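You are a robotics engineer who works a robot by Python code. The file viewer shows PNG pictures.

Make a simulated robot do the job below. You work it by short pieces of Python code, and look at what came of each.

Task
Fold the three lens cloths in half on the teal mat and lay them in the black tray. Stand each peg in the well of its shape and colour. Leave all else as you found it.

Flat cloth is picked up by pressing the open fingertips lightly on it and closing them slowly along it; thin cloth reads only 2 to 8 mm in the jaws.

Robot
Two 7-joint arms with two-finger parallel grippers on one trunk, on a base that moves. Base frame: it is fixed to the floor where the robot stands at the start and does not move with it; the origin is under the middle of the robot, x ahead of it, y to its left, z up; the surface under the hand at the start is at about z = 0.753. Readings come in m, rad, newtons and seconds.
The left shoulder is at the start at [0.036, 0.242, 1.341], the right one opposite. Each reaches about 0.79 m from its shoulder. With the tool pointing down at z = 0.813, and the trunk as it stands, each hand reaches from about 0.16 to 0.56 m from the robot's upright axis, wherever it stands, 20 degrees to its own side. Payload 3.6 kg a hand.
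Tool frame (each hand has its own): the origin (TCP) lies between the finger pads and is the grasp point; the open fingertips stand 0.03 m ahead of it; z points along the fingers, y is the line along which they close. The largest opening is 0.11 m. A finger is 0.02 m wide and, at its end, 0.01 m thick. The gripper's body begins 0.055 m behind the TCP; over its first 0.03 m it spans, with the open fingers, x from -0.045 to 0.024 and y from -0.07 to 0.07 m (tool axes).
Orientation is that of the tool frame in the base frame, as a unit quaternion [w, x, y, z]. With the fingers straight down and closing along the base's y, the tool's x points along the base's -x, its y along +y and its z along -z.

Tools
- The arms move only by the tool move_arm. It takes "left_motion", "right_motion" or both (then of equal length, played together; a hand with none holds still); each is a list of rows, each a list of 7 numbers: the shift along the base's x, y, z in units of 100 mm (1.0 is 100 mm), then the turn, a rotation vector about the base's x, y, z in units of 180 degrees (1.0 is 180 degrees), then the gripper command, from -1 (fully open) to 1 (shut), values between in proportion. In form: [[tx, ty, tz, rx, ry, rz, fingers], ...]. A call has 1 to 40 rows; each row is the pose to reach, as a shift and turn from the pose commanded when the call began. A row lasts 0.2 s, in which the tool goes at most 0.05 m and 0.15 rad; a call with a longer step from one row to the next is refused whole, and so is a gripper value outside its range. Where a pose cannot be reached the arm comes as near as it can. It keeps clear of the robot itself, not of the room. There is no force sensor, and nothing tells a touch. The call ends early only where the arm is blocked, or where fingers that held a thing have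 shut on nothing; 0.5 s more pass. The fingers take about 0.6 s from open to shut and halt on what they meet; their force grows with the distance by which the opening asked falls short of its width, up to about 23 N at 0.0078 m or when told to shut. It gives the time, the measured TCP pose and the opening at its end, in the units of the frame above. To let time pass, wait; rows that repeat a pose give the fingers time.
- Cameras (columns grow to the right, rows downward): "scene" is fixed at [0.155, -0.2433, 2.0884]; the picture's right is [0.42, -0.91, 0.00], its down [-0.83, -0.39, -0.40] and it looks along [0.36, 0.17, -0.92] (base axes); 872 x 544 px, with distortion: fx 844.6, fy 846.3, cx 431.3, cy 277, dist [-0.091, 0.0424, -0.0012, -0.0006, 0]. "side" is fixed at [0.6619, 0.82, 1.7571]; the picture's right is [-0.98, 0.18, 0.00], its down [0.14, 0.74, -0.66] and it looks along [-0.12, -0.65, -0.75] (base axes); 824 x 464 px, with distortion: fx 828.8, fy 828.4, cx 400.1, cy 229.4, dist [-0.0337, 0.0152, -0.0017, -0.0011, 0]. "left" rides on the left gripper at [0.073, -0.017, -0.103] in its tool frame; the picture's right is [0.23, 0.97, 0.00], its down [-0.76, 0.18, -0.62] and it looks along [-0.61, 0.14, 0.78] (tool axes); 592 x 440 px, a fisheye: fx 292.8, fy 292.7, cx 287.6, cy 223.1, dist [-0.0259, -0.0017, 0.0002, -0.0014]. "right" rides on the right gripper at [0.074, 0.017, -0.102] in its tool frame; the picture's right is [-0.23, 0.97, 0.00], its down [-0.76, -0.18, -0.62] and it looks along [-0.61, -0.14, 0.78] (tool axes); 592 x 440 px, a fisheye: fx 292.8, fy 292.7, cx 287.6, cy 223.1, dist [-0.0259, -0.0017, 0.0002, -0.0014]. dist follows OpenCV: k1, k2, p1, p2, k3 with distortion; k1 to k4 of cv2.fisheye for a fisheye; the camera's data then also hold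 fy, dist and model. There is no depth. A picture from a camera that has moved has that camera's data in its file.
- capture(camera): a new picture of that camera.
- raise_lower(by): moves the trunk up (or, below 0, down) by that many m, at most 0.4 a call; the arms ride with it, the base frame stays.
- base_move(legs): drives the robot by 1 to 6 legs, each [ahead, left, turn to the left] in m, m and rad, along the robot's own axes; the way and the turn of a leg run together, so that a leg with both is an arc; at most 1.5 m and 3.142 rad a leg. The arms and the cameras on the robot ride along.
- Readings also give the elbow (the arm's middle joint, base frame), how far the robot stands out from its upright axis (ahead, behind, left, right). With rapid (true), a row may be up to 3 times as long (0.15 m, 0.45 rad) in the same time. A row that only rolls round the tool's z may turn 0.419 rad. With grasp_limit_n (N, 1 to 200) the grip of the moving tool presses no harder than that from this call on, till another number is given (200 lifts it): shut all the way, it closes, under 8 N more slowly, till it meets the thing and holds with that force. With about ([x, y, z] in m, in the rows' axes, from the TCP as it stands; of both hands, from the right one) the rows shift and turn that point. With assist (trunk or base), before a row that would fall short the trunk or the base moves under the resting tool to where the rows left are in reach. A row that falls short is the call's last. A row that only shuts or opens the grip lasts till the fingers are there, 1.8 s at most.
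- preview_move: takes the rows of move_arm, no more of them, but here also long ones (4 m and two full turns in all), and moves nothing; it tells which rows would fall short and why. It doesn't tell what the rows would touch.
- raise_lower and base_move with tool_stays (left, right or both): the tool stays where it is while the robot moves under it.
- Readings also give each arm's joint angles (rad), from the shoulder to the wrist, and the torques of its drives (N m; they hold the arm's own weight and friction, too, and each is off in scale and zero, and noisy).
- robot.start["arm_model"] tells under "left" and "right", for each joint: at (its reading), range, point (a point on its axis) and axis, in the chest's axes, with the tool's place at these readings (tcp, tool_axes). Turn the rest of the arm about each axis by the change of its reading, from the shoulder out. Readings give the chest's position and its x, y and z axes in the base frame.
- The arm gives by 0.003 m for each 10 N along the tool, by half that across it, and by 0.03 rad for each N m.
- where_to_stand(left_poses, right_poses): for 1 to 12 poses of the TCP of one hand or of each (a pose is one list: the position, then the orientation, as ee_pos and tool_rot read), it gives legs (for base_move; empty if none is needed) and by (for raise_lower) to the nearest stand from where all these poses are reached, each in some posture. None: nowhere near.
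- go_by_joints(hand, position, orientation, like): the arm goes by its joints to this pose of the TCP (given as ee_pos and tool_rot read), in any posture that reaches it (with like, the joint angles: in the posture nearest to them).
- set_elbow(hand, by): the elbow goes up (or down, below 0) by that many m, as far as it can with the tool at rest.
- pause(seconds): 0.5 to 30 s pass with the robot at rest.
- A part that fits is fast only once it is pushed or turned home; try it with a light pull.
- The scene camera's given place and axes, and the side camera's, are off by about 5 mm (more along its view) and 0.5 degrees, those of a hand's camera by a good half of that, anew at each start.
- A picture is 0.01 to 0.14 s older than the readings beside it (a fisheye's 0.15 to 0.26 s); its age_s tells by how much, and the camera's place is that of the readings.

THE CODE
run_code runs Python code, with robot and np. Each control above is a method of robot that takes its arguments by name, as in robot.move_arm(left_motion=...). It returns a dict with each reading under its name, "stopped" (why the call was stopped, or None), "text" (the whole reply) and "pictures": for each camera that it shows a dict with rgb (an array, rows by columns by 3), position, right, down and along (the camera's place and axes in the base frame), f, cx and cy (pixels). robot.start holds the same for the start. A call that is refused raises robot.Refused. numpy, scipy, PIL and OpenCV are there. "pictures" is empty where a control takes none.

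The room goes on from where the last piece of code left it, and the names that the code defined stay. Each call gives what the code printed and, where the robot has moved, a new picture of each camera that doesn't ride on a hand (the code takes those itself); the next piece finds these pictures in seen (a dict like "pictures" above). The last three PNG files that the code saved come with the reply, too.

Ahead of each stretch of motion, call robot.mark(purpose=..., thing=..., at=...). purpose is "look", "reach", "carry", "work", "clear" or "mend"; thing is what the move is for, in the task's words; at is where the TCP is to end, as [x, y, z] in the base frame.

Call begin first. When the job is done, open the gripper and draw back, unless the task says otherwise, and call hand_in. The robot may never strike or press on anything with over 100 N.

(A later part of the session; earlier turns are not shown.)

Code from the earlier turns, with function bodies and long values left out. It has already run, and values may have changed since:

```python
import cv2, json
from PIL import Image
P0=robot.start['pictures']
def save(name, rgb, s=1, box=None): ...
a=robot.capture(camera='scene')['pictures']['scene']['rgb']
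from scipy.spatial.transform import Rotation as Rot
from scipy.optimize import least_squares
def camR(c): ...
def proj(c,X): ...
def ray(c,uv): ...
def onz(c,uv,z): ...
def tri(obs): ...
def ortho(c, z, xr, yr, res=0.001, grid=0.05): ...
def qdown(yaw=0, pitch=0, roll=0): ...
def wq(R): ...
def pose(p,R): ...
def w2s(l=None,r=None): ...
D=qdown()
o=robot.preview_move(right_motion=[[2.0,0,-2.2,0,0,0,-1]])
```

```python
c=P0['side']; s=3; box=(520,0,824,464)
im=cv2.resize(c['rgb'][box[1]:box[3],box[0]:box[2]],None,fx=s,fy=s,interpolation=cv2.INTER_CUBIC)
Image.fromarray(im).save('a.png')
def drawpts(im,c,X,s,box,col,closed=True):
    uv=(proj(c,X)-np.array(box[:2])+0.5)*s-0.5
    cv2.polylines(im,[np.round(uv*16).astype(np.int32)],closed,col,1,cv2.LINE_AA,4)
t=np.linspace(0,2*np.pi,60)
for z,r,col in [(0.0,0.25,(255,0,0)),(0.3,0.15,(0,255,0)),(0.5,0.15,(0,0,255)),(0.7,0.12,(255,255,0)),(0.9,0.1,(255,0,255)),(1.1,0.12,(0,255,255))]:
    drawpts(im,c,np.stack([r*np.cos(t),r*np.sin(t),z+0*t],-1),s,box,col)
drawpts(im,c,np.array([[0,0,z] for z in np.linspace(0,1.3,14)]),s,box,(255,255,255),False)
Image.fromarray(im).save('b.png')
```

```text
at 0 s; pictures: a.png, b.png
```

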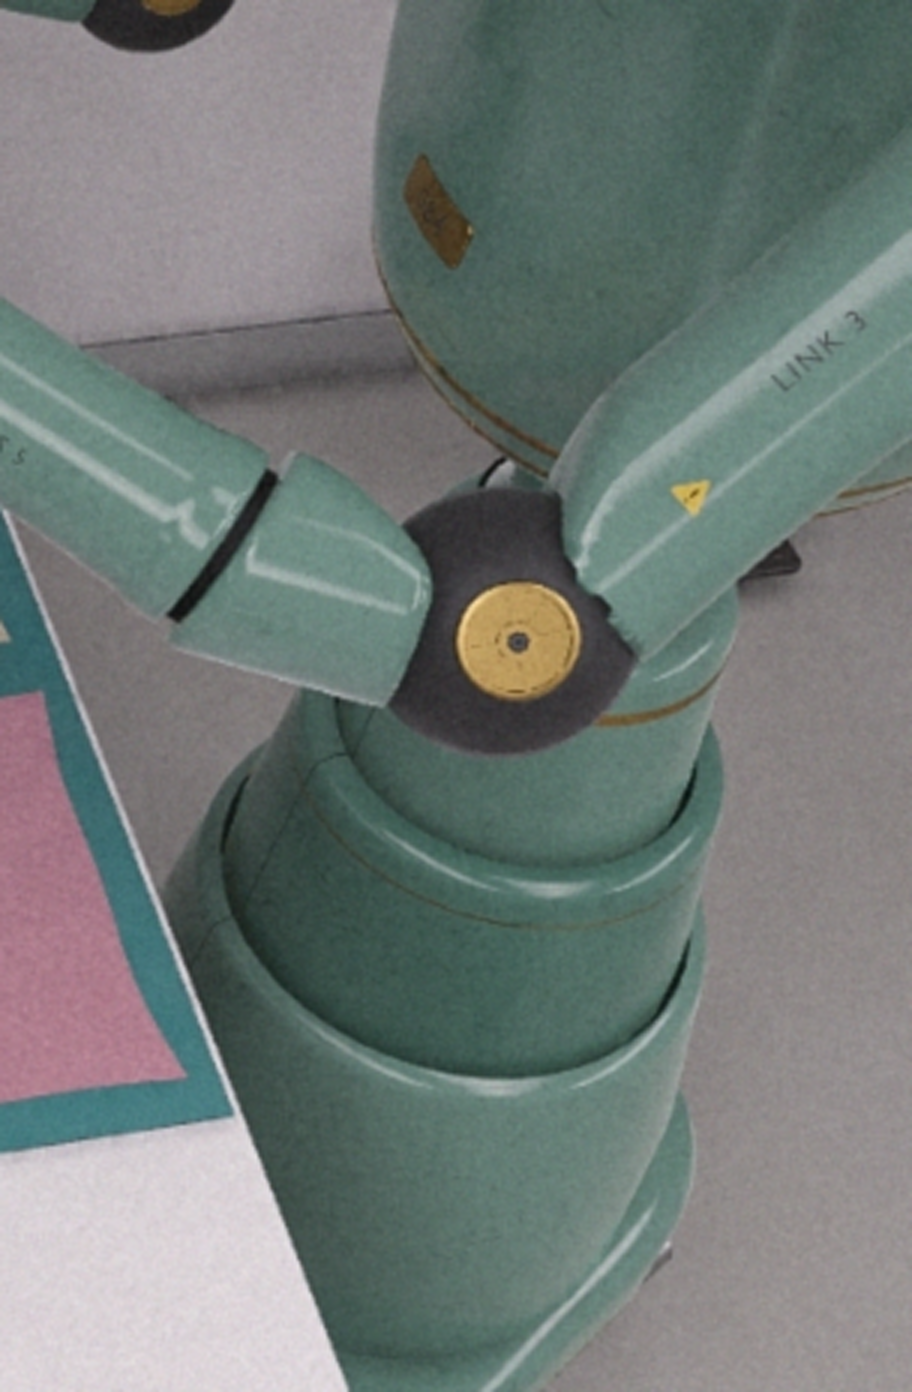

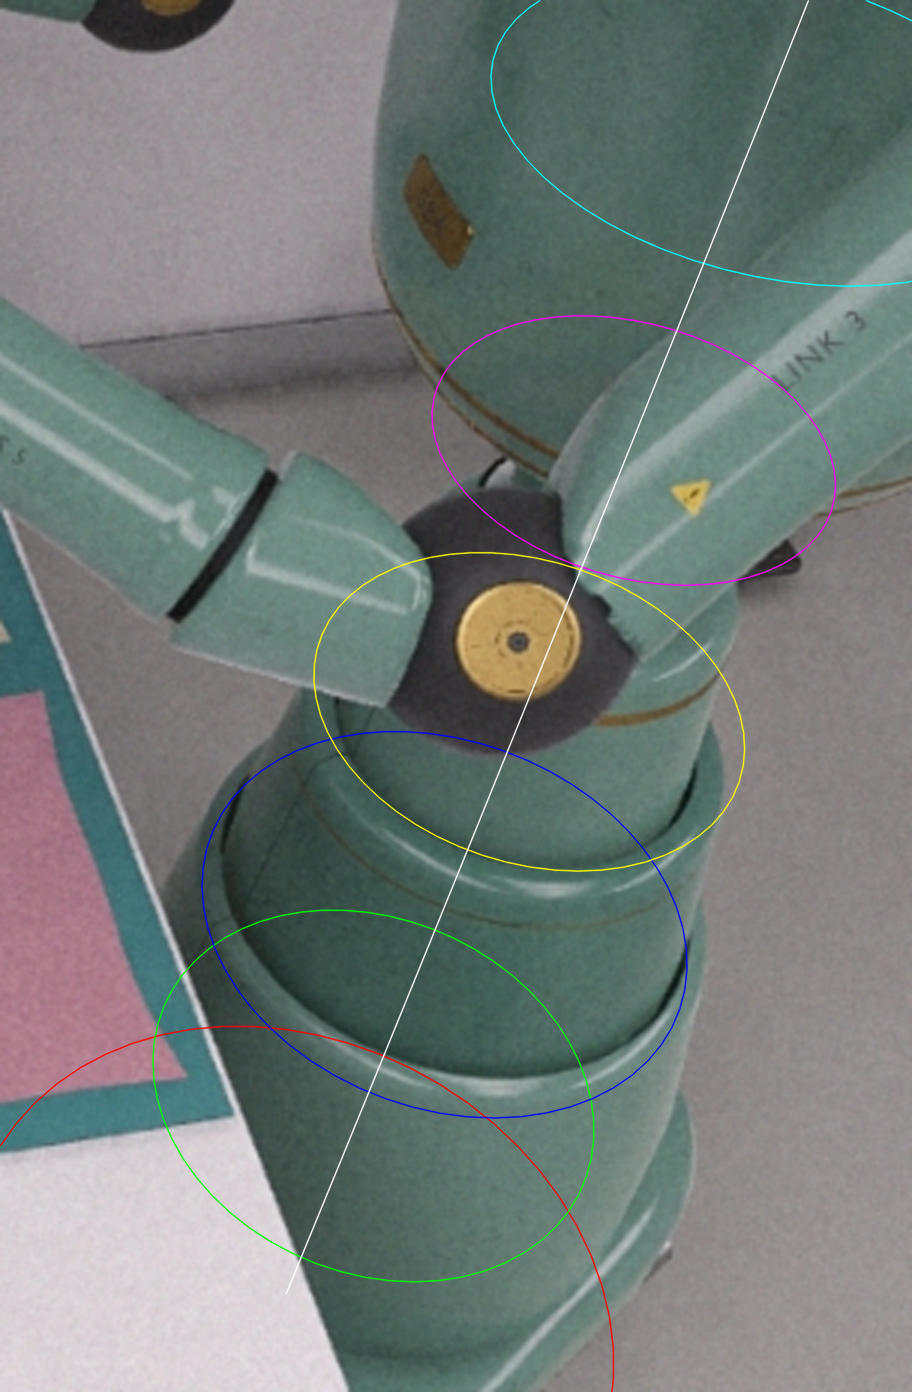

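```python
def Rq(q): return Rot.from_quat([q[1],q[2],q[3],q[0]])
st=robot.start
def crop(c,box,s):
    return cv2.resize(np.ascontiguousarray(c['rgb'][box[1]:box[3],box[0]:box[2]]),None,fx=s,fy=s,interpolation=cv2.INTER_CUBIC)
def gamma(im,g=0.6): return (255*(im/255.)**g).astype(np.uint8)
CT={}
for h in ('left','right'):
    c=P0[h]; R=Rq(st[h+'_tool_rot']); p=np.array(st[h+'_ee_pos'])
    ct=dict(c); ct['position']=R.inv().apply(c['position']-p)
    for k in ('right','down','along'): ct[k]=R.inv().apply(c[k])
    CT[h]=ct; print(h,{k:np.round(ct[k],4) for k in ('position','right','down','along')})
    box=(60,110,530,320); s=3.6
    im=gamma(crop(c,box,s))
    for sg in (1,-1):
        X=np.array([[0.01,0.055*sg,-0.03],[0.01,0.055*sg,0.03],[-0.01,0.055*sg,0.03],[-0.01,0.055*sg,-0.03]])
        drawpts(im,ct,X,s,box,(255,0,0),False)
        X=np.array([[0.01,0.055*sg,0.03],[0.01,0.065*sg,0.03],[0.01,0.065*sg,0.0]])
        drawpts(im,ct,X,s,box,(255,255,0),False)
    Image.fromarray(im).save(h+'.png')
```

```text
left {'position': array([ 0.0728, -0.0166, -0.1032]), 'right': array([2.282e-01, 9.736e-01, 9.000e-04]), 'down': array([-0.7622,  0.1792, -0.6222]), 'along': array([-0.6059,  0.1413,  0.7829])}
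right {'position': array([ 0.074 ,  0.017 , -0.1021]), 'right': array([-2.249e-01,  9.744e-01,  5.000e-04]), 'down': array([-0.762 , -0.1756, -0.6234]), 'along': array([-0.6073, -0.1406,  0.782 ])}
at 0 s; pictures: left.png, right.png
```

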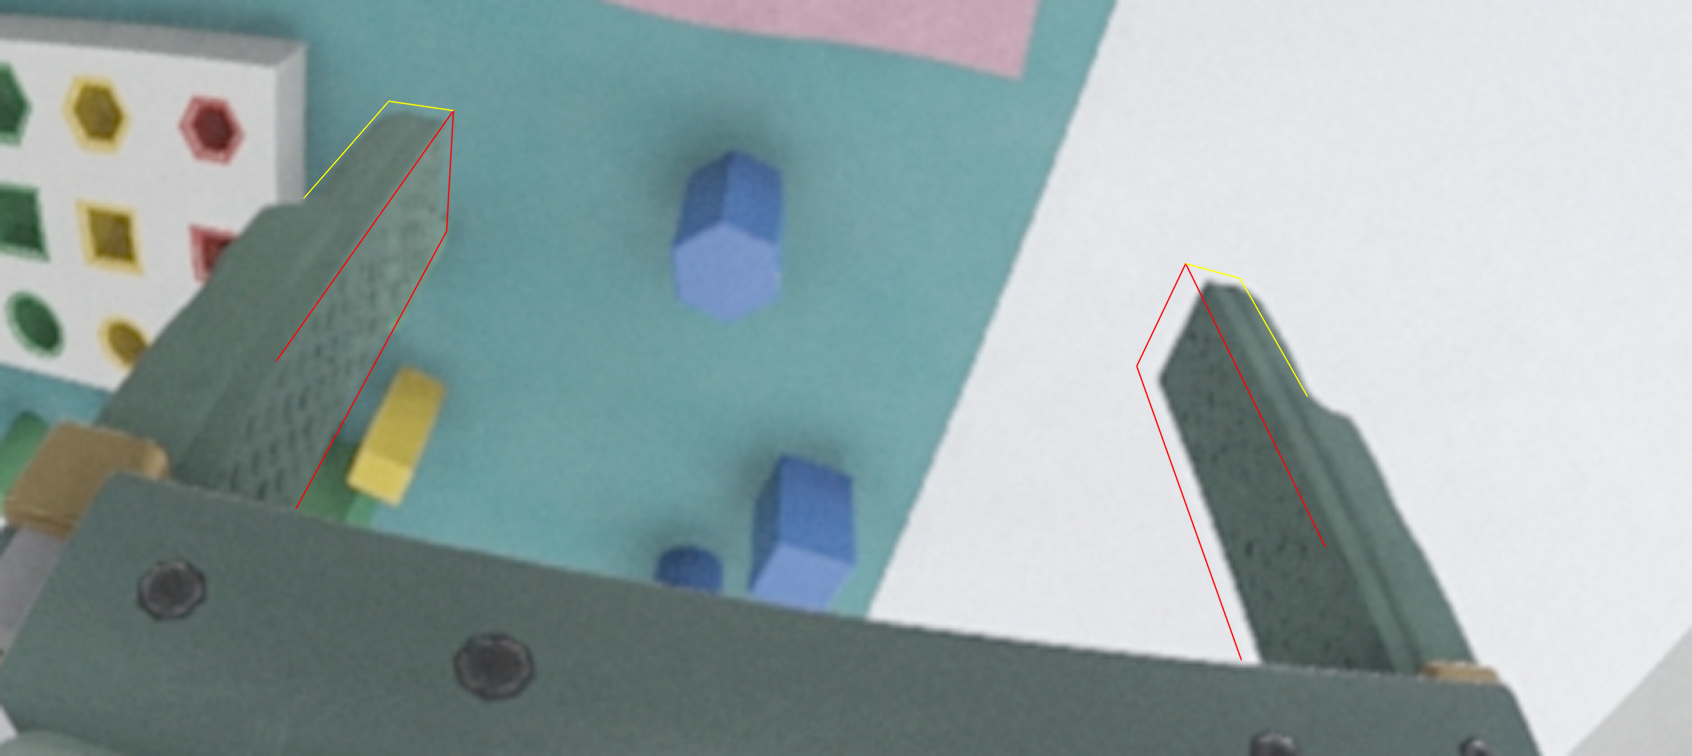

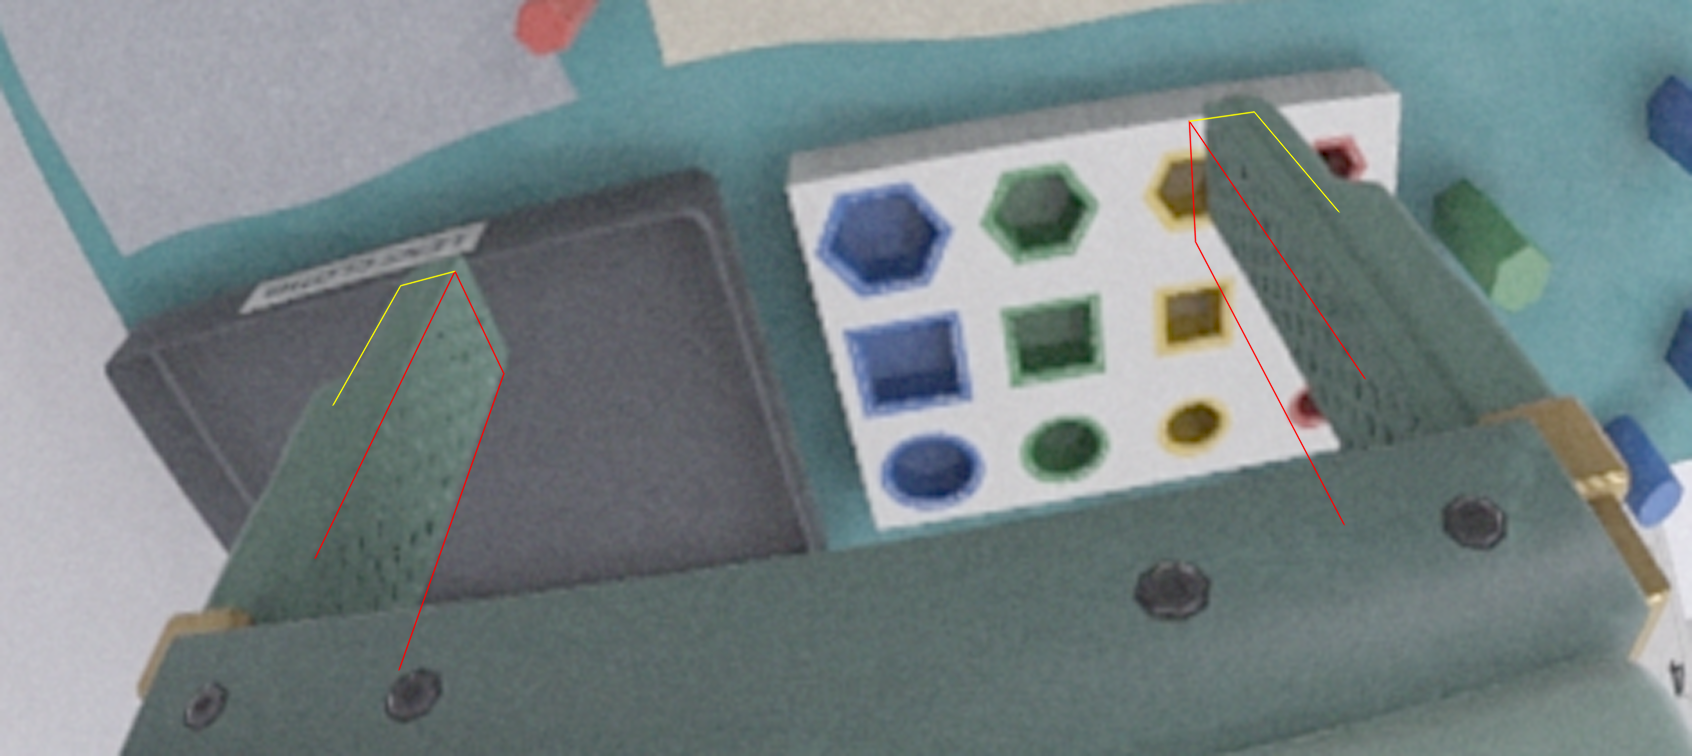

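```python
ims=[ortho(P0[k],0.785,(0.56,0.79),(-0.31,-0.01),0.0004,0.05) for k in ('scene','side','right','left')]
save('a.png',np.vstack([np.hstack(ims[:2]),np.hstack(ims[2:])]))
save('b.png',ortho(P0['left'],0.755,(0.18,0.85),(-0.65,0.3),0.0007))
save('c.png',np.vstack([ortho(P0[k],0.815,(0.58,0.88),(-0.3,0.28),0.0004,0.05) for k in ('scene','side')]))
```

```text
at 0 s; pictures: a.png, b.png, c.png
```

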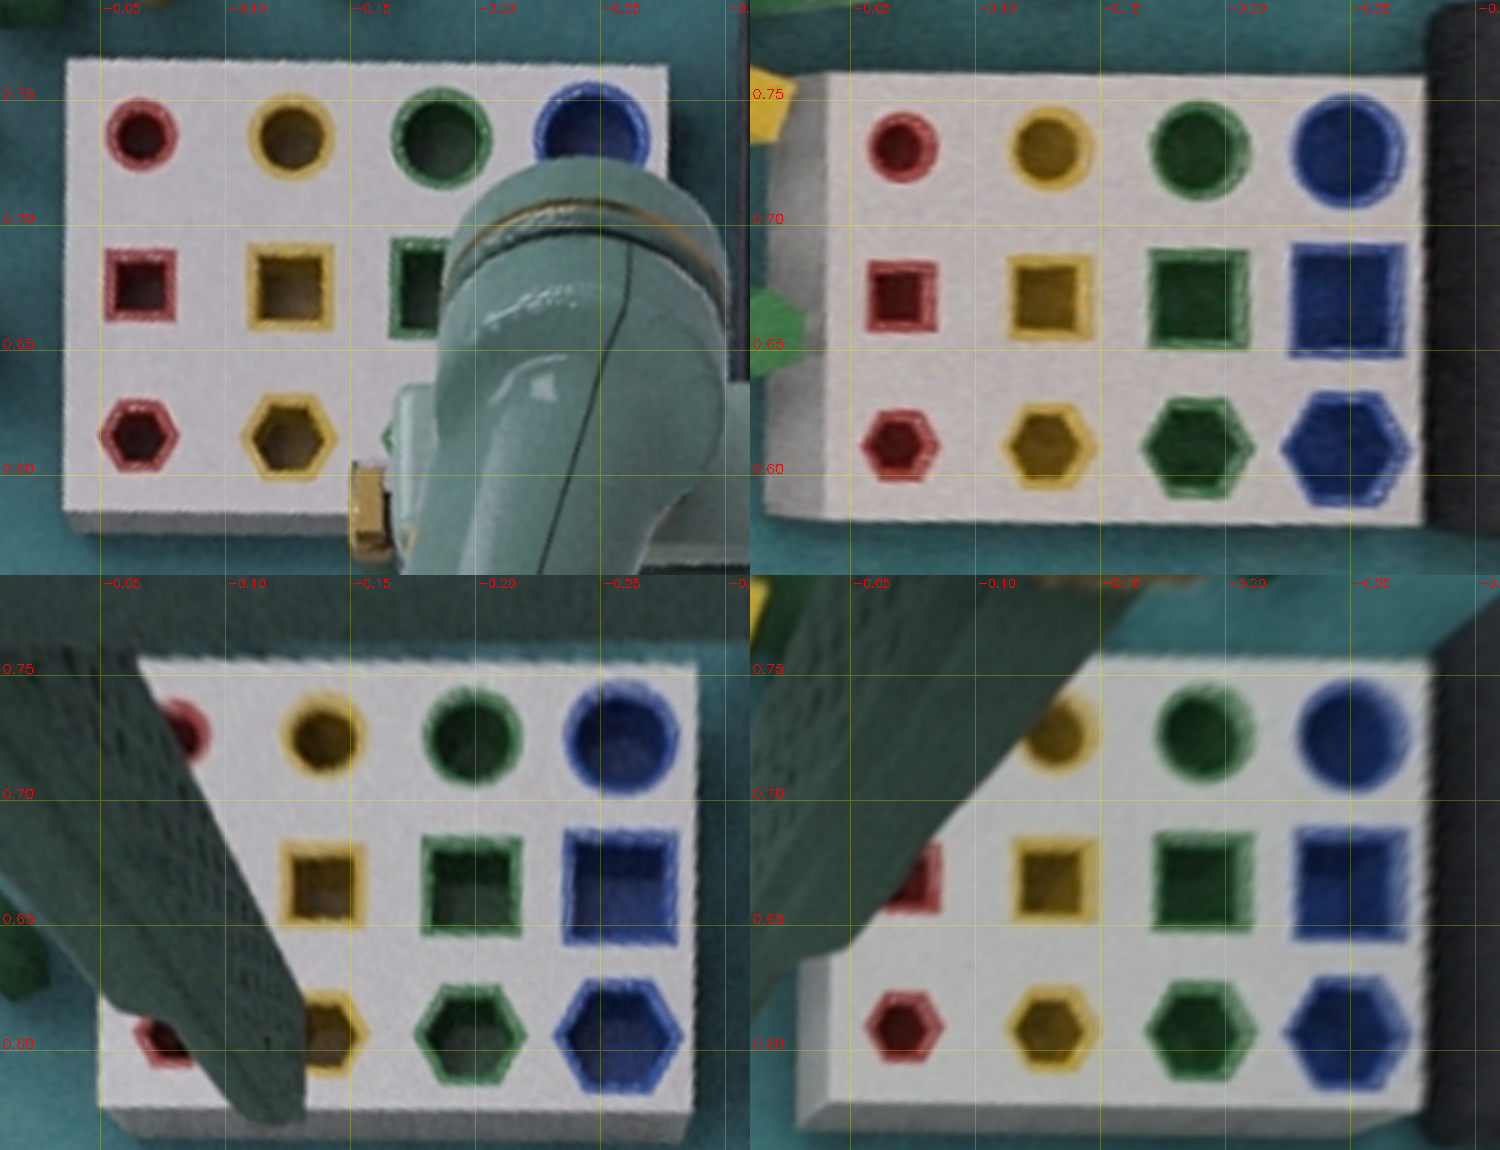

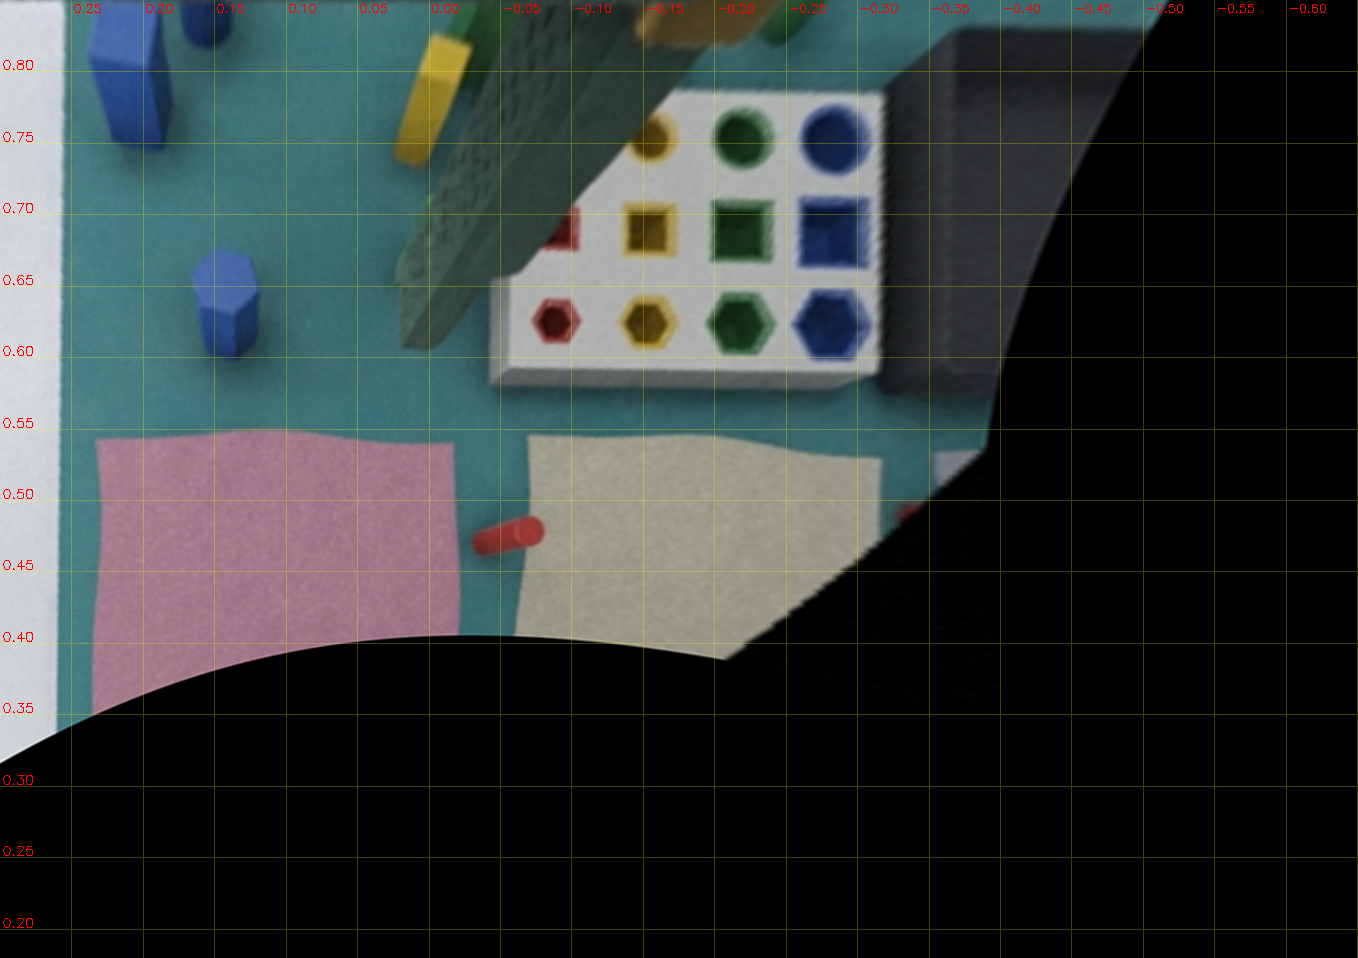

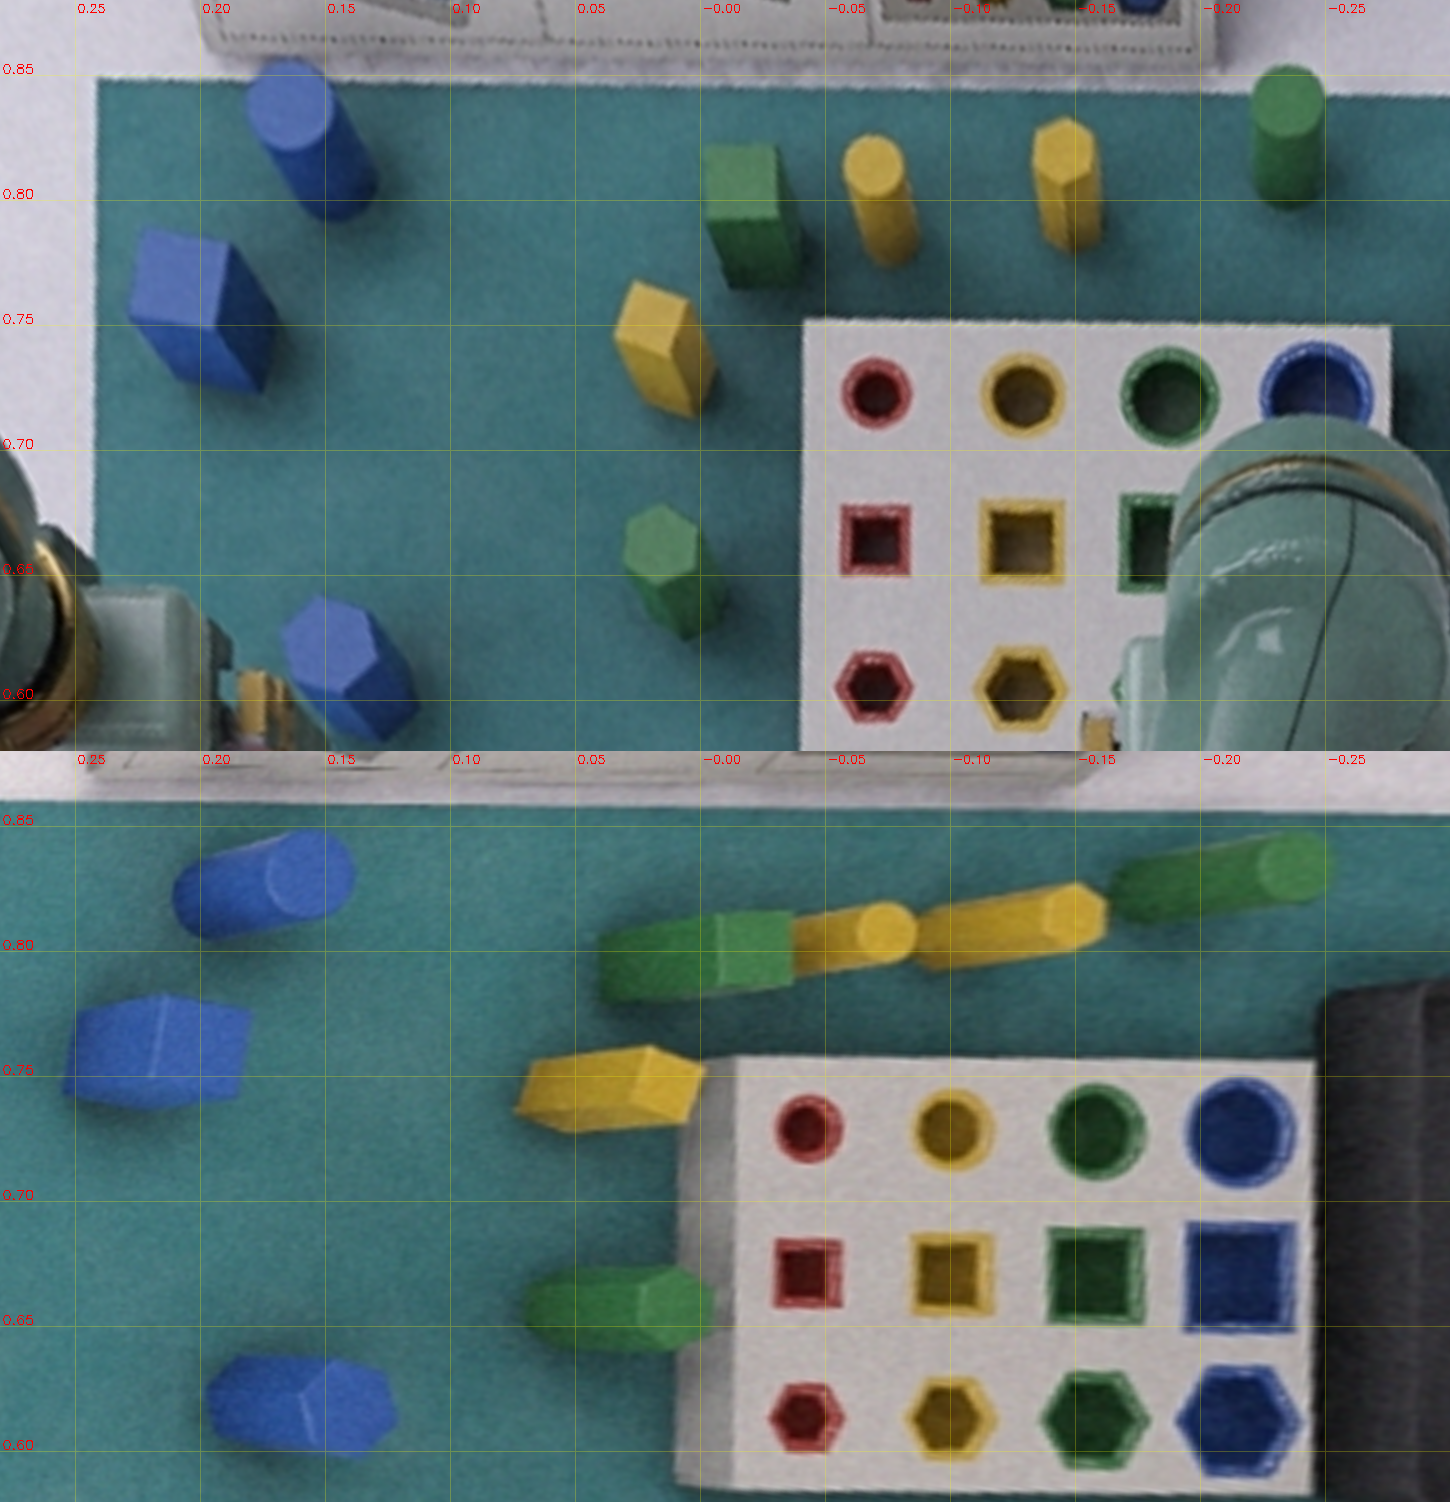

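```python
from scipy.ndimage import map_coordinates, gaussian_filter, gaussian_filter1d
def adj(c,p):
    # shift (m) and rotation (rad) of a camera, in the frame in which it is given
    d=dict(c); R=Rot.from_rotvec(p[3:6]); d['position']=np.asarray(c['position'])+p[:3]
    for k in ('right','down','along'): d[k]=R.apply(c[k])
    return d
def fimg(c):
    if '_f' not in c: c['_f']=gaussian_filter(c['rgb'].astype(np.float32),(0.6,0.6,0))
    return c['_f']
def samp(c,uv):
    f=fimg(c); sh=uv.shape[:-1]; u=uv.reshape(-1,2)
    return np.stack([map_coordinates(f[...,k],[u[:,1],u[:,0]],order=1,mode='nearest') for k in range(3)],-1).reshape(sh+(3,))
def findedge(c,uv,tg,rng=4,fn=None,minmag=3,sig=None):
    tg=tg/np.linalg.norm(tg,axis=1)[:,None]; n=np.stack([-tg[:,1],tg[:,0]],-1)
    s=np.arange(-rng-1,rng+1.01,0.25)
    pr=0
    for o in (-1,0,1): pr=pr+samp(c,uv[:,None,:]+s[None,:,None]*n[:,None,:]+o*tg[:,None,:])/3
    if fn is not None: pr=fn(pr)[...,None]
    g=np.linalg.norm(gaussian_filter1d(pr,2.0,axis=1,order=1,mode='nearest'),axis=-1)*4
    w=np.exp(-0.5*(s/(sig or rng*1.5))**2)
    gg=(g*w)[:,4:-4]; i=gg.argmax(1)+4; k=np.arange(len(uv))
    a,b,d=g[k,i-1],g[k,i],g[k,i+1]
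    off=s[i]+0.25*np.clip(0.5*(a-d)/(a-2*b+d-1e-9),-1,1)
    H,W=c['rgb'].shape[:2]
    ok=(b>minmag)&(i>4)&(i<len(s)-5)&(uv[:,0]>3)&(uv[:,0]<W-4)&(uv[:,1]>3)&(uv[:,1]<H-4)
    return uv+off[:,None]*n,n,ok,b
def seg(a,b,n,m=0.12):
    a=np.asarray(a,float);b=np.asarray(b,float); t=np.linspace(m,1-m,n)[:,None]
    return a+(b-a)*t, np.tile((b-a)/np.linalg.norm(b-a),(n,1))
def measure(c,X,T,**kw):
    uv=proj(c,X); tg=proj(c,X+1e-4*T)-uv
    return findedge(c,uv,tg,**kw)
for h in ('left','right'):
    c=P0[h]
    im=gamma(crop(c,(30,130,540,440),3.3),0.5)
    Image.fromarray(im).save(h+'.png')
```

```text
at 0 s; pictures: left.png, right.png
```

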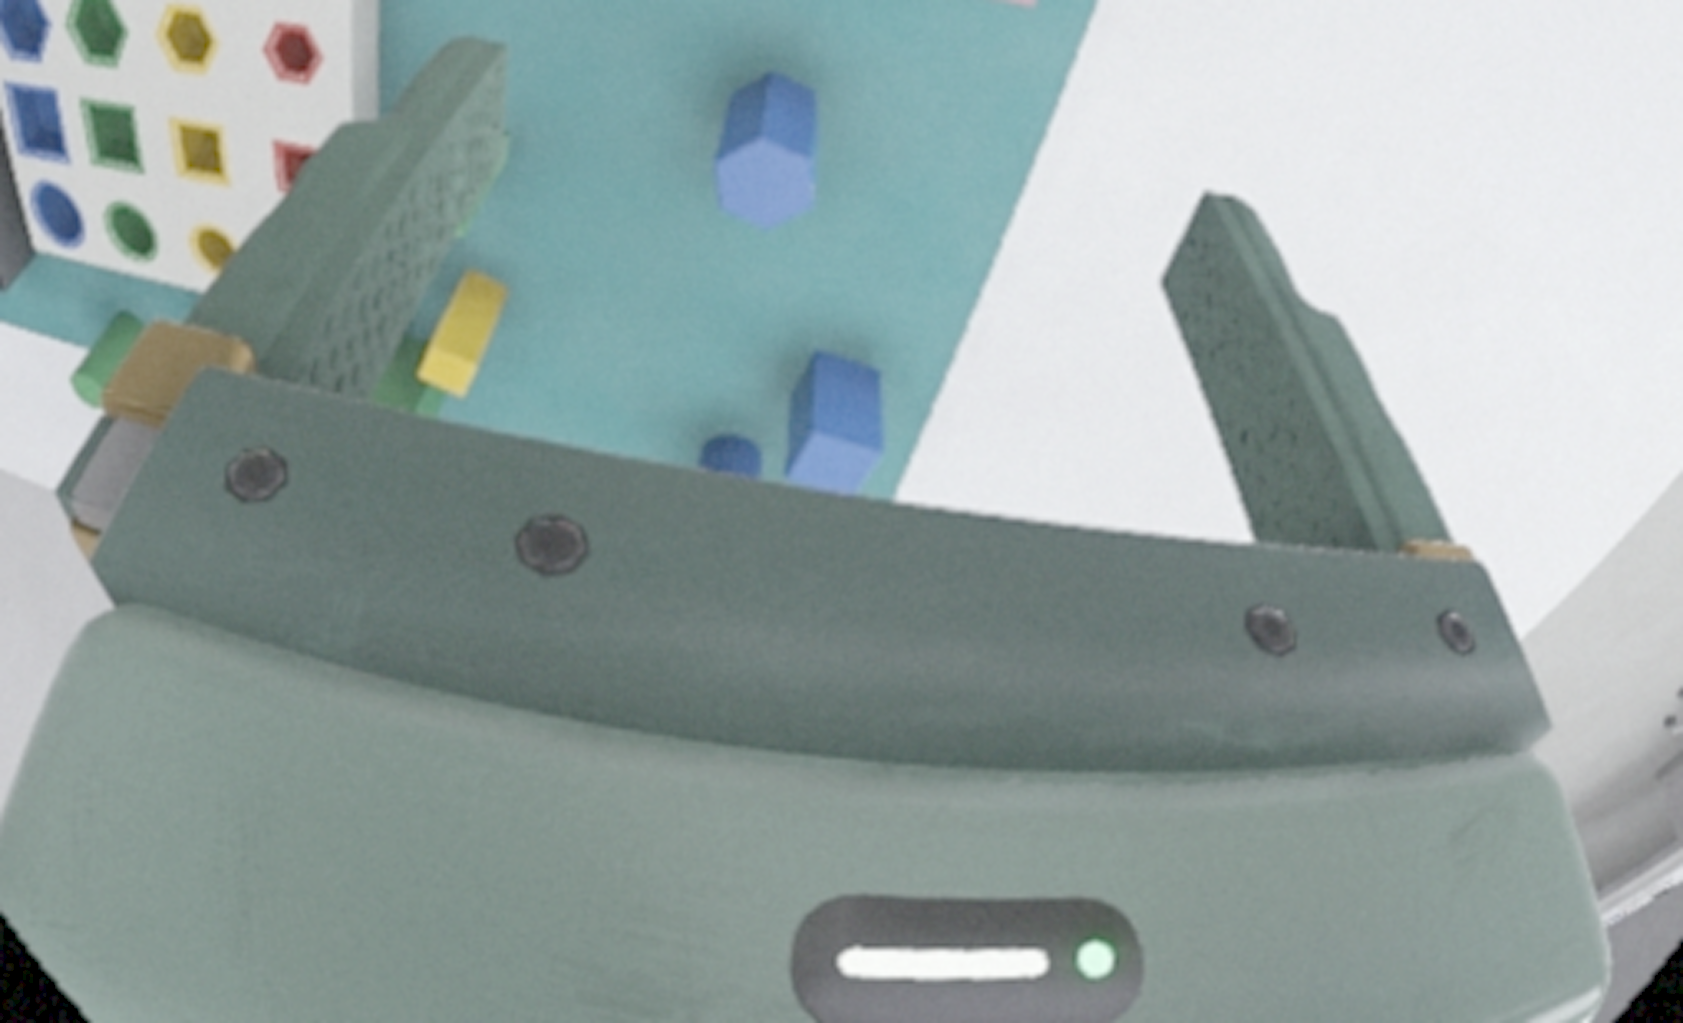

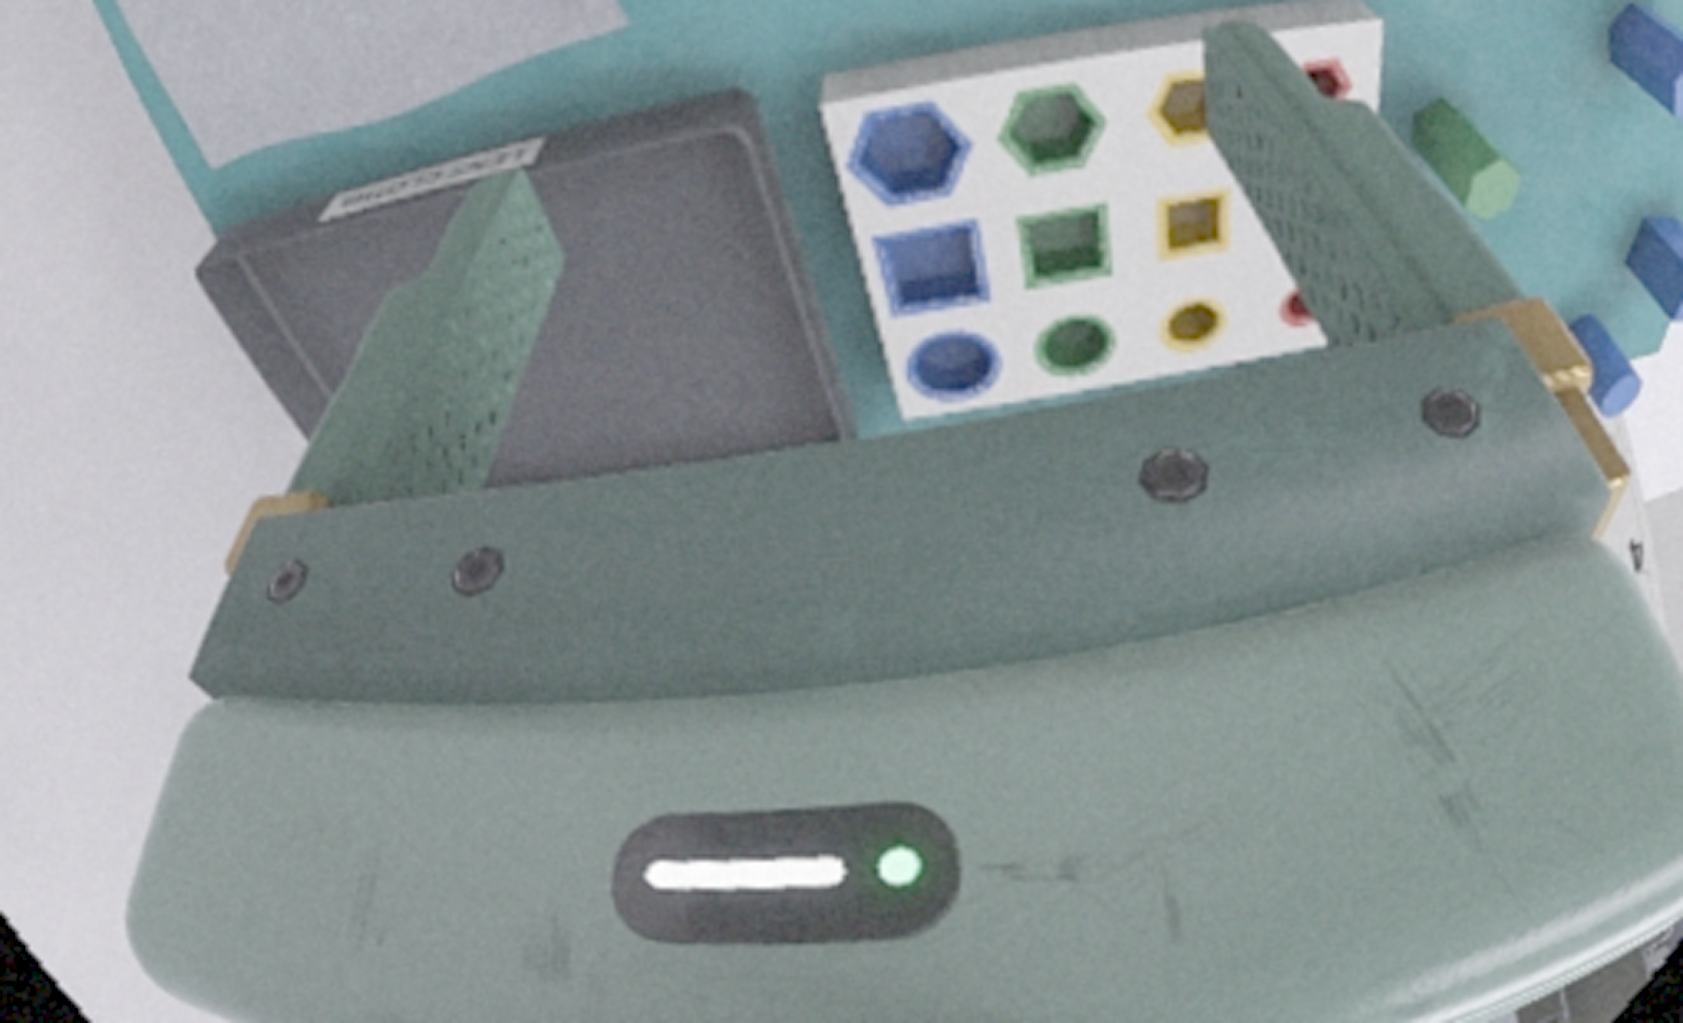

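```python
def un(p,box,s): return (np.array(p,float)+0.5)/s-0.5+np.array(box[:2])
bx=(30,130)
GF={'left':dict(s=[(256,474),(552,545),(1271,630),(1456,633)],led=(1095,959),top=[(205,366),(1482,564)],bot=[(93,567),(1549,726)],tipf=[(505,43),(1207,192)],tipb=[None,(1162,283)]),
    'right':dict(s=[(286,581),(478,571),(1174,475),(1451,412)],led=(899,866),top=[(259,519),(1502,319)],bot=[(191,679),None],tipf=[(524,169),(1204,31)],tipb=[(565,262),(1208,141)])}
def gres(p,show=False):
    r=[]; g=p[12:]
    for i,h in enumerate(('left','right')):
        d=p[6*i:6*i+6]; c=adj(CT[h],d); F=GF[h]
        r+=list(d[:3]/0.003)+list(d[3:]/0.005)
        def add(X,uv,sg):
            if uv is None: return
            e=proj(c,np.array(X))-un(uv,bx,3.3); r.extend(e/sg)
            if show: print(h,np.round(X,4),np.round(e,2))
        for y,uv in zip((-g[1],-g[0],g[0],g[1]),F['s']): add([g[2],y,g[3]],uv,0.3)
        add(g[4:7],F['led'],0.3)
        for sg,k in ((-1,0),(1,1)):
            add([g[7],sg*g[8],g[9]],F['top'][k],0.8); add([g[7],sg*g[8],g[10]],F['bot'][k],0.8)
            add([g[11],sg*g[12],g[13]],F['tipf'][k],0.6); add([-g[11],sg*g[12],g[13]],F['tipb'][k],0.5)
    r+=[(g[11]-0.01)/0.0005,(g[12]-0.055)/0.0004,(g[13]-0.03)/0.0005,(g[9]+0.055)/0.002,(g[7]-0.024)/0.003,(g[2]-g[7])/0.001]
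    return np.array(r)
p0=np.r_[np.zeros(12),0.035,0.055,0.024,-0.062,0.024,0.01,-0.1,0.024,0.065,-0.055,-0.075,0.01,0.055,0.03]
sol=least_squares(gres,p0,x_scale=0.001); gres(sol.x,True)
print(np.round(sol.x[:12].reshape(2,6)*1000,2)); print(np.round(sol.x[12:],4))
print(np.round(np.sqrt(np.diag(np.linalg.inv(sol.jac.T@sol.jac)))[:12]*1000,2))
CTc={h:adj({k:v for k,v in CT[h].items() if k not in('rgb','_f')},sol.x[6*i:6*i+6]) for i,h in enumerate(('left','right'))}
```

```text
left [ 0.0233 -0.0453 -0.0631] [-0.02  0.11]
left [ 0.0233 -0.0248 -0.0631] [ 0.16 -0.11]
left [ 0.0233  0.0248 -0.0631] [-0.11 -0.02]
left [ 0.0233  0.0453 -0.0631] [ 0.09 -0.16]
left [ 0.0247  0.0064 -0.0868] [-0.01  0.12]
left [ 0.0225 -0.0542 -0.0547] [-0.16  0.65]
left [ 0.0225 -0.0542 -0.0731] [-0.57 -0.82]
left [ 0.0097 -0.0554  0.0298] [0.81 0.3 ]
left [ 0.0225  0.0542 -0.0547] [-0.16  0.03]
left [ 0.0225  0.0542 -0.0731] [0.07 0.65]
left [0.0097 0.0554 0.0298] [-0.17 -0.44]
left [-0.0097  0.0554  0.0298] [-0.55  0.17]
right [ 0.0233 -0.0453 -0.0631] [0.14 0.11]
right [ 0.0233 -0.0248 -0.0631] [-0.14 -0.16]
right [ 0.0233  0.0248 -0.0631] [0.14 0.03]
right [ 0.0233  0.0453 -0.0631] [0.08 0.18]
right [ 0.0247  0.0064 -0.0868] [ 0.01 -0.11]
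right [ 0.0225 -0.0542 -0.0547] [-0.11 -0.02]
right [ 0.0225 -0.0542 -0.0731] [-0.55 -0.23]
right [ 0.0097 -0.0554  0.0298] [-0.67  0.39]
right [-0.0097 -0.0554  0.0298] [0.1  0.27]
right [ 0.0225  0.0542 -0.0547] [-1.31  0.1 ]
right [0.0097 0.0554 0.0298] [ 0.02 -0.09]
right [-0.0097  0.0554  0.0298] [ 0.38 -0.54]
[[-0.96 -0.89  5.99  1.72 -3.74  0.39]
 [-2.27 -2.08 -0.34  0.94  0.81  1.64]]
[ 0.0248  0.0453  0.0233 -0.0631  0.0247  0.0064 -0.0868  0.0225  0.0542
 -0.0547 -0.0731  0.0097  0.0554  0.0298]
[0.64 0.36 0.92 1.49 3.49 1.98 0.65 0.32 0.95 1.44 3.49 1.7 ]
at 0 s; pictures: none, as the robot has not moved
```

```python
def handcam(h,pic,pos=None,q=None):
    # corrected hand camera: tool pose is recovered from the told camera pose
    Rc=camR(pic).T; Rt=camR(CT[h]).T
    R=Rot.from_matrix(Rc@Rt.T); p=pic['position']-R.apply(CT[h]['position'])
    d=dict(pic); d['position']=p+R.apply(CTc[h]['position'])
    for k in ('right','down','along'): d[k]=R.apply(CTc[h][k])
    d['tp']=p; d['tR']=R; d['hand']=h
    return d
C0={'scene':P0['scene'],'side':P0['side'],'left':handcam('left',P0['left']),'right':handcam('right',P0['right'])}
COL=['red','yellow','green','blue']; SH=['round','square','hex']
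def outline(shape,w,n=24):
    # points and tangents; w = width across flats; hex has its corners on +-y
    if shape=='round':
        t=np.linspace(0,2*np.pi,n,endpoint=False)
        return np.stack([w/2*np.cos(t),w/2*np.sin(t),0*t],-1),np.stack([-np.sin(t),np.cos(t),0*t],-1)
    V=verts(shape,w); k=len(V); o=[seg(V[i],V[(i+1)%k],n//k,0.22) for i in range(k)]
    return np.vstack([a for a,b in o]),np.vstack([b for a,b in o])
def verts(shape,w):
    k={'square':4,'hex':6,'round':36}[shape]; t=(np.arange(k)+0.5)*2*np.pi/k; r=w/2/np.cos(np.pi/k)
    return np.stack([r*np.cos(t),r*np.sin(t),0*t],-1)
def wellxy(col,sh,pitch=0.06): return np.array([(1-SH.index(sh))*pitch,(1.5-COL.index(col))*pitch,0])
def boardpts(rim=(0.029,0.035,0.041,0.047),L=(0.18,0.24),pitch=0.06):
    X=[];T=[];I=[]
    for i,cn in enumerate(COL):
        for j,s in enumerate(SH):
            a,b=outline(s,rim[i]); X.append(a+wellxy(cn,s,pitch)); T.append(b); I+= [i*3+j]*len(a)
    V=np.array([[1,1,0],[-1,1,0],[-1,-1,0],[1,-1,0]])*np.array([L[0]/2,L[1]/2,0])
    for i in range(4):
        a,b=seg(V[i],V[(i+1)%4],24,0.04); X.append(a);T.append(b); I+=[12+i]*24
    return np.vstack(X),np.vstack(T),np.array(I)
# picks from the rectified pictures (0.7 mm a pixel, z=0.755)
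def opx(k,col,row): return proj(P0[k],np.array([0.85-row*0.0007,0.3-col*0.0007,0.755]))
picks={'pFL':{'scene':(84,432),'side':(100,439),'right':(107,444),'left':(95,440)},
'pFR':{'scene':(442,435),'side':(454,441),'right':(461,445),'left':(453,443)},
'pNL':{'scene':(78,793),'side':(93,798)},'pNR':{'scene':(435,797),'side':(448,801)},
'bFL':{'scene':(517,426),'side':(528,433),'right':(535,437),'left':(528,435)},
'bFR':{'scene':(873,450),'side':(882,455),'right':(890,460),'left':(881,459)},
'bNL':{'scene':(492,787),'side':(502,792)},
'gFL':{'scene':(927,443),'side':(933,449),'right':(943,453),'left':(933,453)},
'gFR':{'scene':(1283,441),'side':(1287,445),'right':(1299,450)},
'gNR':{'side':(1288,805),'right':(1297,809)},
'mNL':{'scene':(46,815),'side':(57,820)},'mNR':{'side':(1320,828),'right':(1330,831)}}
obs={n:{k:opx(k,*v) for k,v in d.items()} for n,d in picks.items()}
names=list(obs); K=['scene','side','left','right']
def btrans(b,X,vec=False):
    R=Rot.from_rotvec([0,0,b[3]]); return R.apply(X)+(0 if vec else b[:3])
# first, rough alignment on well centres
wp={'scene':{(0,0):(142,134),(1,0):(292,137),(2,0):(441,138),(0,1):(141,285),(1,1):(290,287),(0,2):(140,435),(1,2):(289,437)},
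'side':{(0,0):(903-750,147),(3,0):(1349-750,152),(0,2):(901-750,446),(3,2):(1346-750,450),(1,1):(1051-750,298)},
'right':{(1,0):(324,737-575),(3,0):(621,738-575),(2,2):(470,1034-575),(3,2):(618,1036-575),(1,1):(323,885-575)},
'left':{(3,0):(1353-750,735-575),(0,2):(904-750,1027-575),(3,2):(1347-750,1033-575),(1,1):(1055-750,880-575)}}
wobs={k:[(wellxy(COL[i],SH[j]),proj(P0[k],np.array([0.79-v[1]*0.0004,-0.01-v[0]*0.0004,0.785]))) for (i,j),v in d.items()] for k,d in wp.items()}
EM=None
def unpack(p):
    cams={k:adj(C0[k],p[6*i:6*i+6]) for i,k in enumerate(K)}
    return cams,p[24:28],p[28],p[29:33],p[33:36],p[36:].reshape(-1,2)
def bres(p):
    cams,b,zm,rim,Lp,pts=unpack(p); r=[]
    for i,k in enumerate(K):
        r+=list(p[6*i:6*i+3]/(0.006 if i<2 else 0.002))+list(p[6*i+3:6*i+6]/(0.008 if i<2 else 0.005))
    for n,xy in zip(names,pts):
        for k,uv in obs[n].items(): r+=list((proj(cams[k],np.r_[xy,zm+(0.0015 if n[0]!='m' else 0)])-uv)/0.5)
    r+=[(zm-0.753)/0.002]+list((rim-np.array([0.029,0.035,0.041,0.047]))/0.002)+list((Lp-[0.18,0.24,0.06])/[0.002,0.002,0.0005])
    if EM is None:
        for k in K:
            for X,uv in wobs[k]: r+=list((proj(cams[k],btrans(b,X))-uv)/0.4)
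    else:
        X,T,I=boardpts(rim,Lp[:2],Lp[2]); X=btrans(b,X)
        for k in K:
            e,n,ok=EM[k]; d=((proj(cams[k],X[ok])-e[ok])*n[ok]).sum(1)/0.6
            r+=list(d/np.sqrt(np.sqrt(1+d*d)))
    return np.array(r)
p=np.r_[np.zeros(24),0.67,-0.16,0.785,0,0.753,0.029,0.035,0.041,0.047,0.18,0.24,0.06,np.array([onz(C0[list(obs[n])[0]],list(obs[n].values())[0],0.755)[:2] for n in names]).ravel()]
p=least_squares(bres,p,x_scale=0.001).x
for it in range(2):
    cams,b,zm,rim,Lp,pts=unpack(p); X,T,I=boardpts(rim,Lp[:2],Lp[2]); EM={}
    for k in K:
        e,n,ok,mag=measure(cams[k],btrans(b,X),btrans(b,T,True),rng=1.75,minmag=12)
        inner=samp(cams[k],e+2.0*n).sum(1); outer=samp(cams[k],e-2.0*n).sum(1)
        ok&=np.maximum(inner,outer)>470
        EM[k]=(e,n,ok)
    s2=least_squares(bres,p,x_scale=0.001); p=s2.x
cams,b,zm,rim,Lp,pts=unpack(p)
print(np.round(p[:24].reshape(4,6)*1000,1)); print('board',np.round(b,4),'zm',zm,'rim',np.round(rim,4),np.round(Lp,4),[EM[k][2].sum() for k in K],s2.cost)
PT=dict(zip(names,pts)); print({k:np.round(v,4).tolist() for k,v in PT.items()})
DFIX={'scene':p[0:6].copy(),'side':p[6:12].copy()}; B0=b.copy(); CA=cams
def fix(k,pic): return adj({a:v for a,v in pic.items() if a!='_f'},DFIX[k])
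```

```text
[[-0.5 -1.5 -0.8 -7.7  3.5 -2.4]
 [-0.9  1.2 -0.6 -3.5 -1.7 -1.3]
 [ 0.  -1.5  0.9 -8.1  2.8  0.3]
 [ 0.2  1.6  0.1  1.2  1.7  0.1]]
board [ 0.6702 -0.1689  0.7816 -0.0107] zm 0.7521015852007994 rim [0.0281 0.0321 0.0399 0.046 ] [0.1807 0.2409 0.0601] [np.int64(207), np.int64(362), np.int64(272), np.int64(268)] 121.41026648922691
{'pFL': [0.5421, 0.2264], 'pFR': [0.5405, -0.0224], 'pNL': [0.2905, 0.2319], 'pNR': [0.2876, -0.0173], 'bFL': [0.5463, -0.0747], 'bFR': [0.5299, -0.3239], 'bNL': [0.2941, -0.0564], 'gFL': [0.5345, -0.3612], 'gFR': [0.5362, -0.6113], 'gNR': [0.2837, -0.6104], 'mNL': [0.2749, 0.2557], 'mNR': [0.2672, -0.6353]}
at 0 s; pictures: none, as the robot has not moved
```

```python
import re
p=np.array(st['right_ee_pos'])
for x in np.arange(0.52,0.80,0.02):
    o=robot.preview_move(right_motion=[[(x-p[0])*10,0.1,(0.80-p[2])*10,0,0,0,-1]])
    print(round(x,2),o['text'][40:230])
```

```text
0.52 
0.54 1: the arm is stretched; short by 0.012 m and 0.0 rad; the last pose is in reach with the trunk moved by -0.1 m; with assist the robot looks for a place from which the rows are in reach)
0.56 1: the arm is stretched; short by 0.033 m and 0.0 rad; the last pose is in reach with the trunk moved by -0.1 m; with assist the robot looks for a place from which the rows are in reach)
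0.58 1: the arm is stretched; short by 0.053 m and 0.0 rad; the last pose is in reach with the trunk moved by -0.15 m; with assist the robot looks for a place from which the rows are in reach)
0.6 1: the arm is stretched; short by 0.071 m and 0.0 rad; the last pose is in reach with the trunk moved by -0.2 m; with assist the robot looks for a place from which the rows are in reach)
0.62 1: the arm is stretched; short by 0.088 m and 0.0 rad; the last pose is in reach with the trunk moved by -0.2 m; with assist the robot looks for a place from which the rows are in reach)
0.64 1: the arm is stretched; short by 0.106 m and 0.0 rad; the last pose is in reach with the trunk moved by -0.25 m; with assist the robot looks for a place from which the rows are in reach)
0.66 1: the arm is stretched; short by 0.123 m and 0.0 rad; the last pose is in reach with the trunk moved by -0.25 m; with assist the robot looks for a place from which the rows are in reach)
0.68 1: the arm is stretched; short by 0.14 m and 0.0 rad; the last pose is in reach with the trunk moved by -0.3 m; with assist the robot looks for a place from which the rows are in reach)
0.7 1: the arm is stretched; short by 0.156 m and 0.0 rad; the last pose is in reach with the trunk moved by -0.35 m; with assist the robot looks for a place from which the rows are in reach)
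0.72 1: the arm is stretched; short by 0.173 m and 0.0 rad; the last pose is in reach with the trunk moved by -0.4 m; with assist the robot looks for a place from which the rows are in reach)
0.74 1: the arm is stretched; short by 0.19 m and 0.0 rad; the last pose is in reach with the trunk moved by -0.45 m; with assist the robot looks for a place from which the rows are in reach)
0.76 1: the arm is stretched; short by 0.208 m and 0.0 rad; the last pose is in reach with the trunk moved by -0.4 m; with assist the robot looks for a place from which the rows are in reach)
0.78 1: the arm is stretched; short by 0.225 m and 0.0 rad; the last pose is in reach with the trunk moved by -0.4 m; with assist the robot looks for a place from which the rows are in reach)
0.8 1: the arm is stretched; short by 0.242 m and 0.0 rad; no clear posture reaches the last pose from here; it does with the base 0.2 m ahead and 0.0 to the left and the trunk moved by -0.3; wi
at 0 s; pictures: scene, side
```

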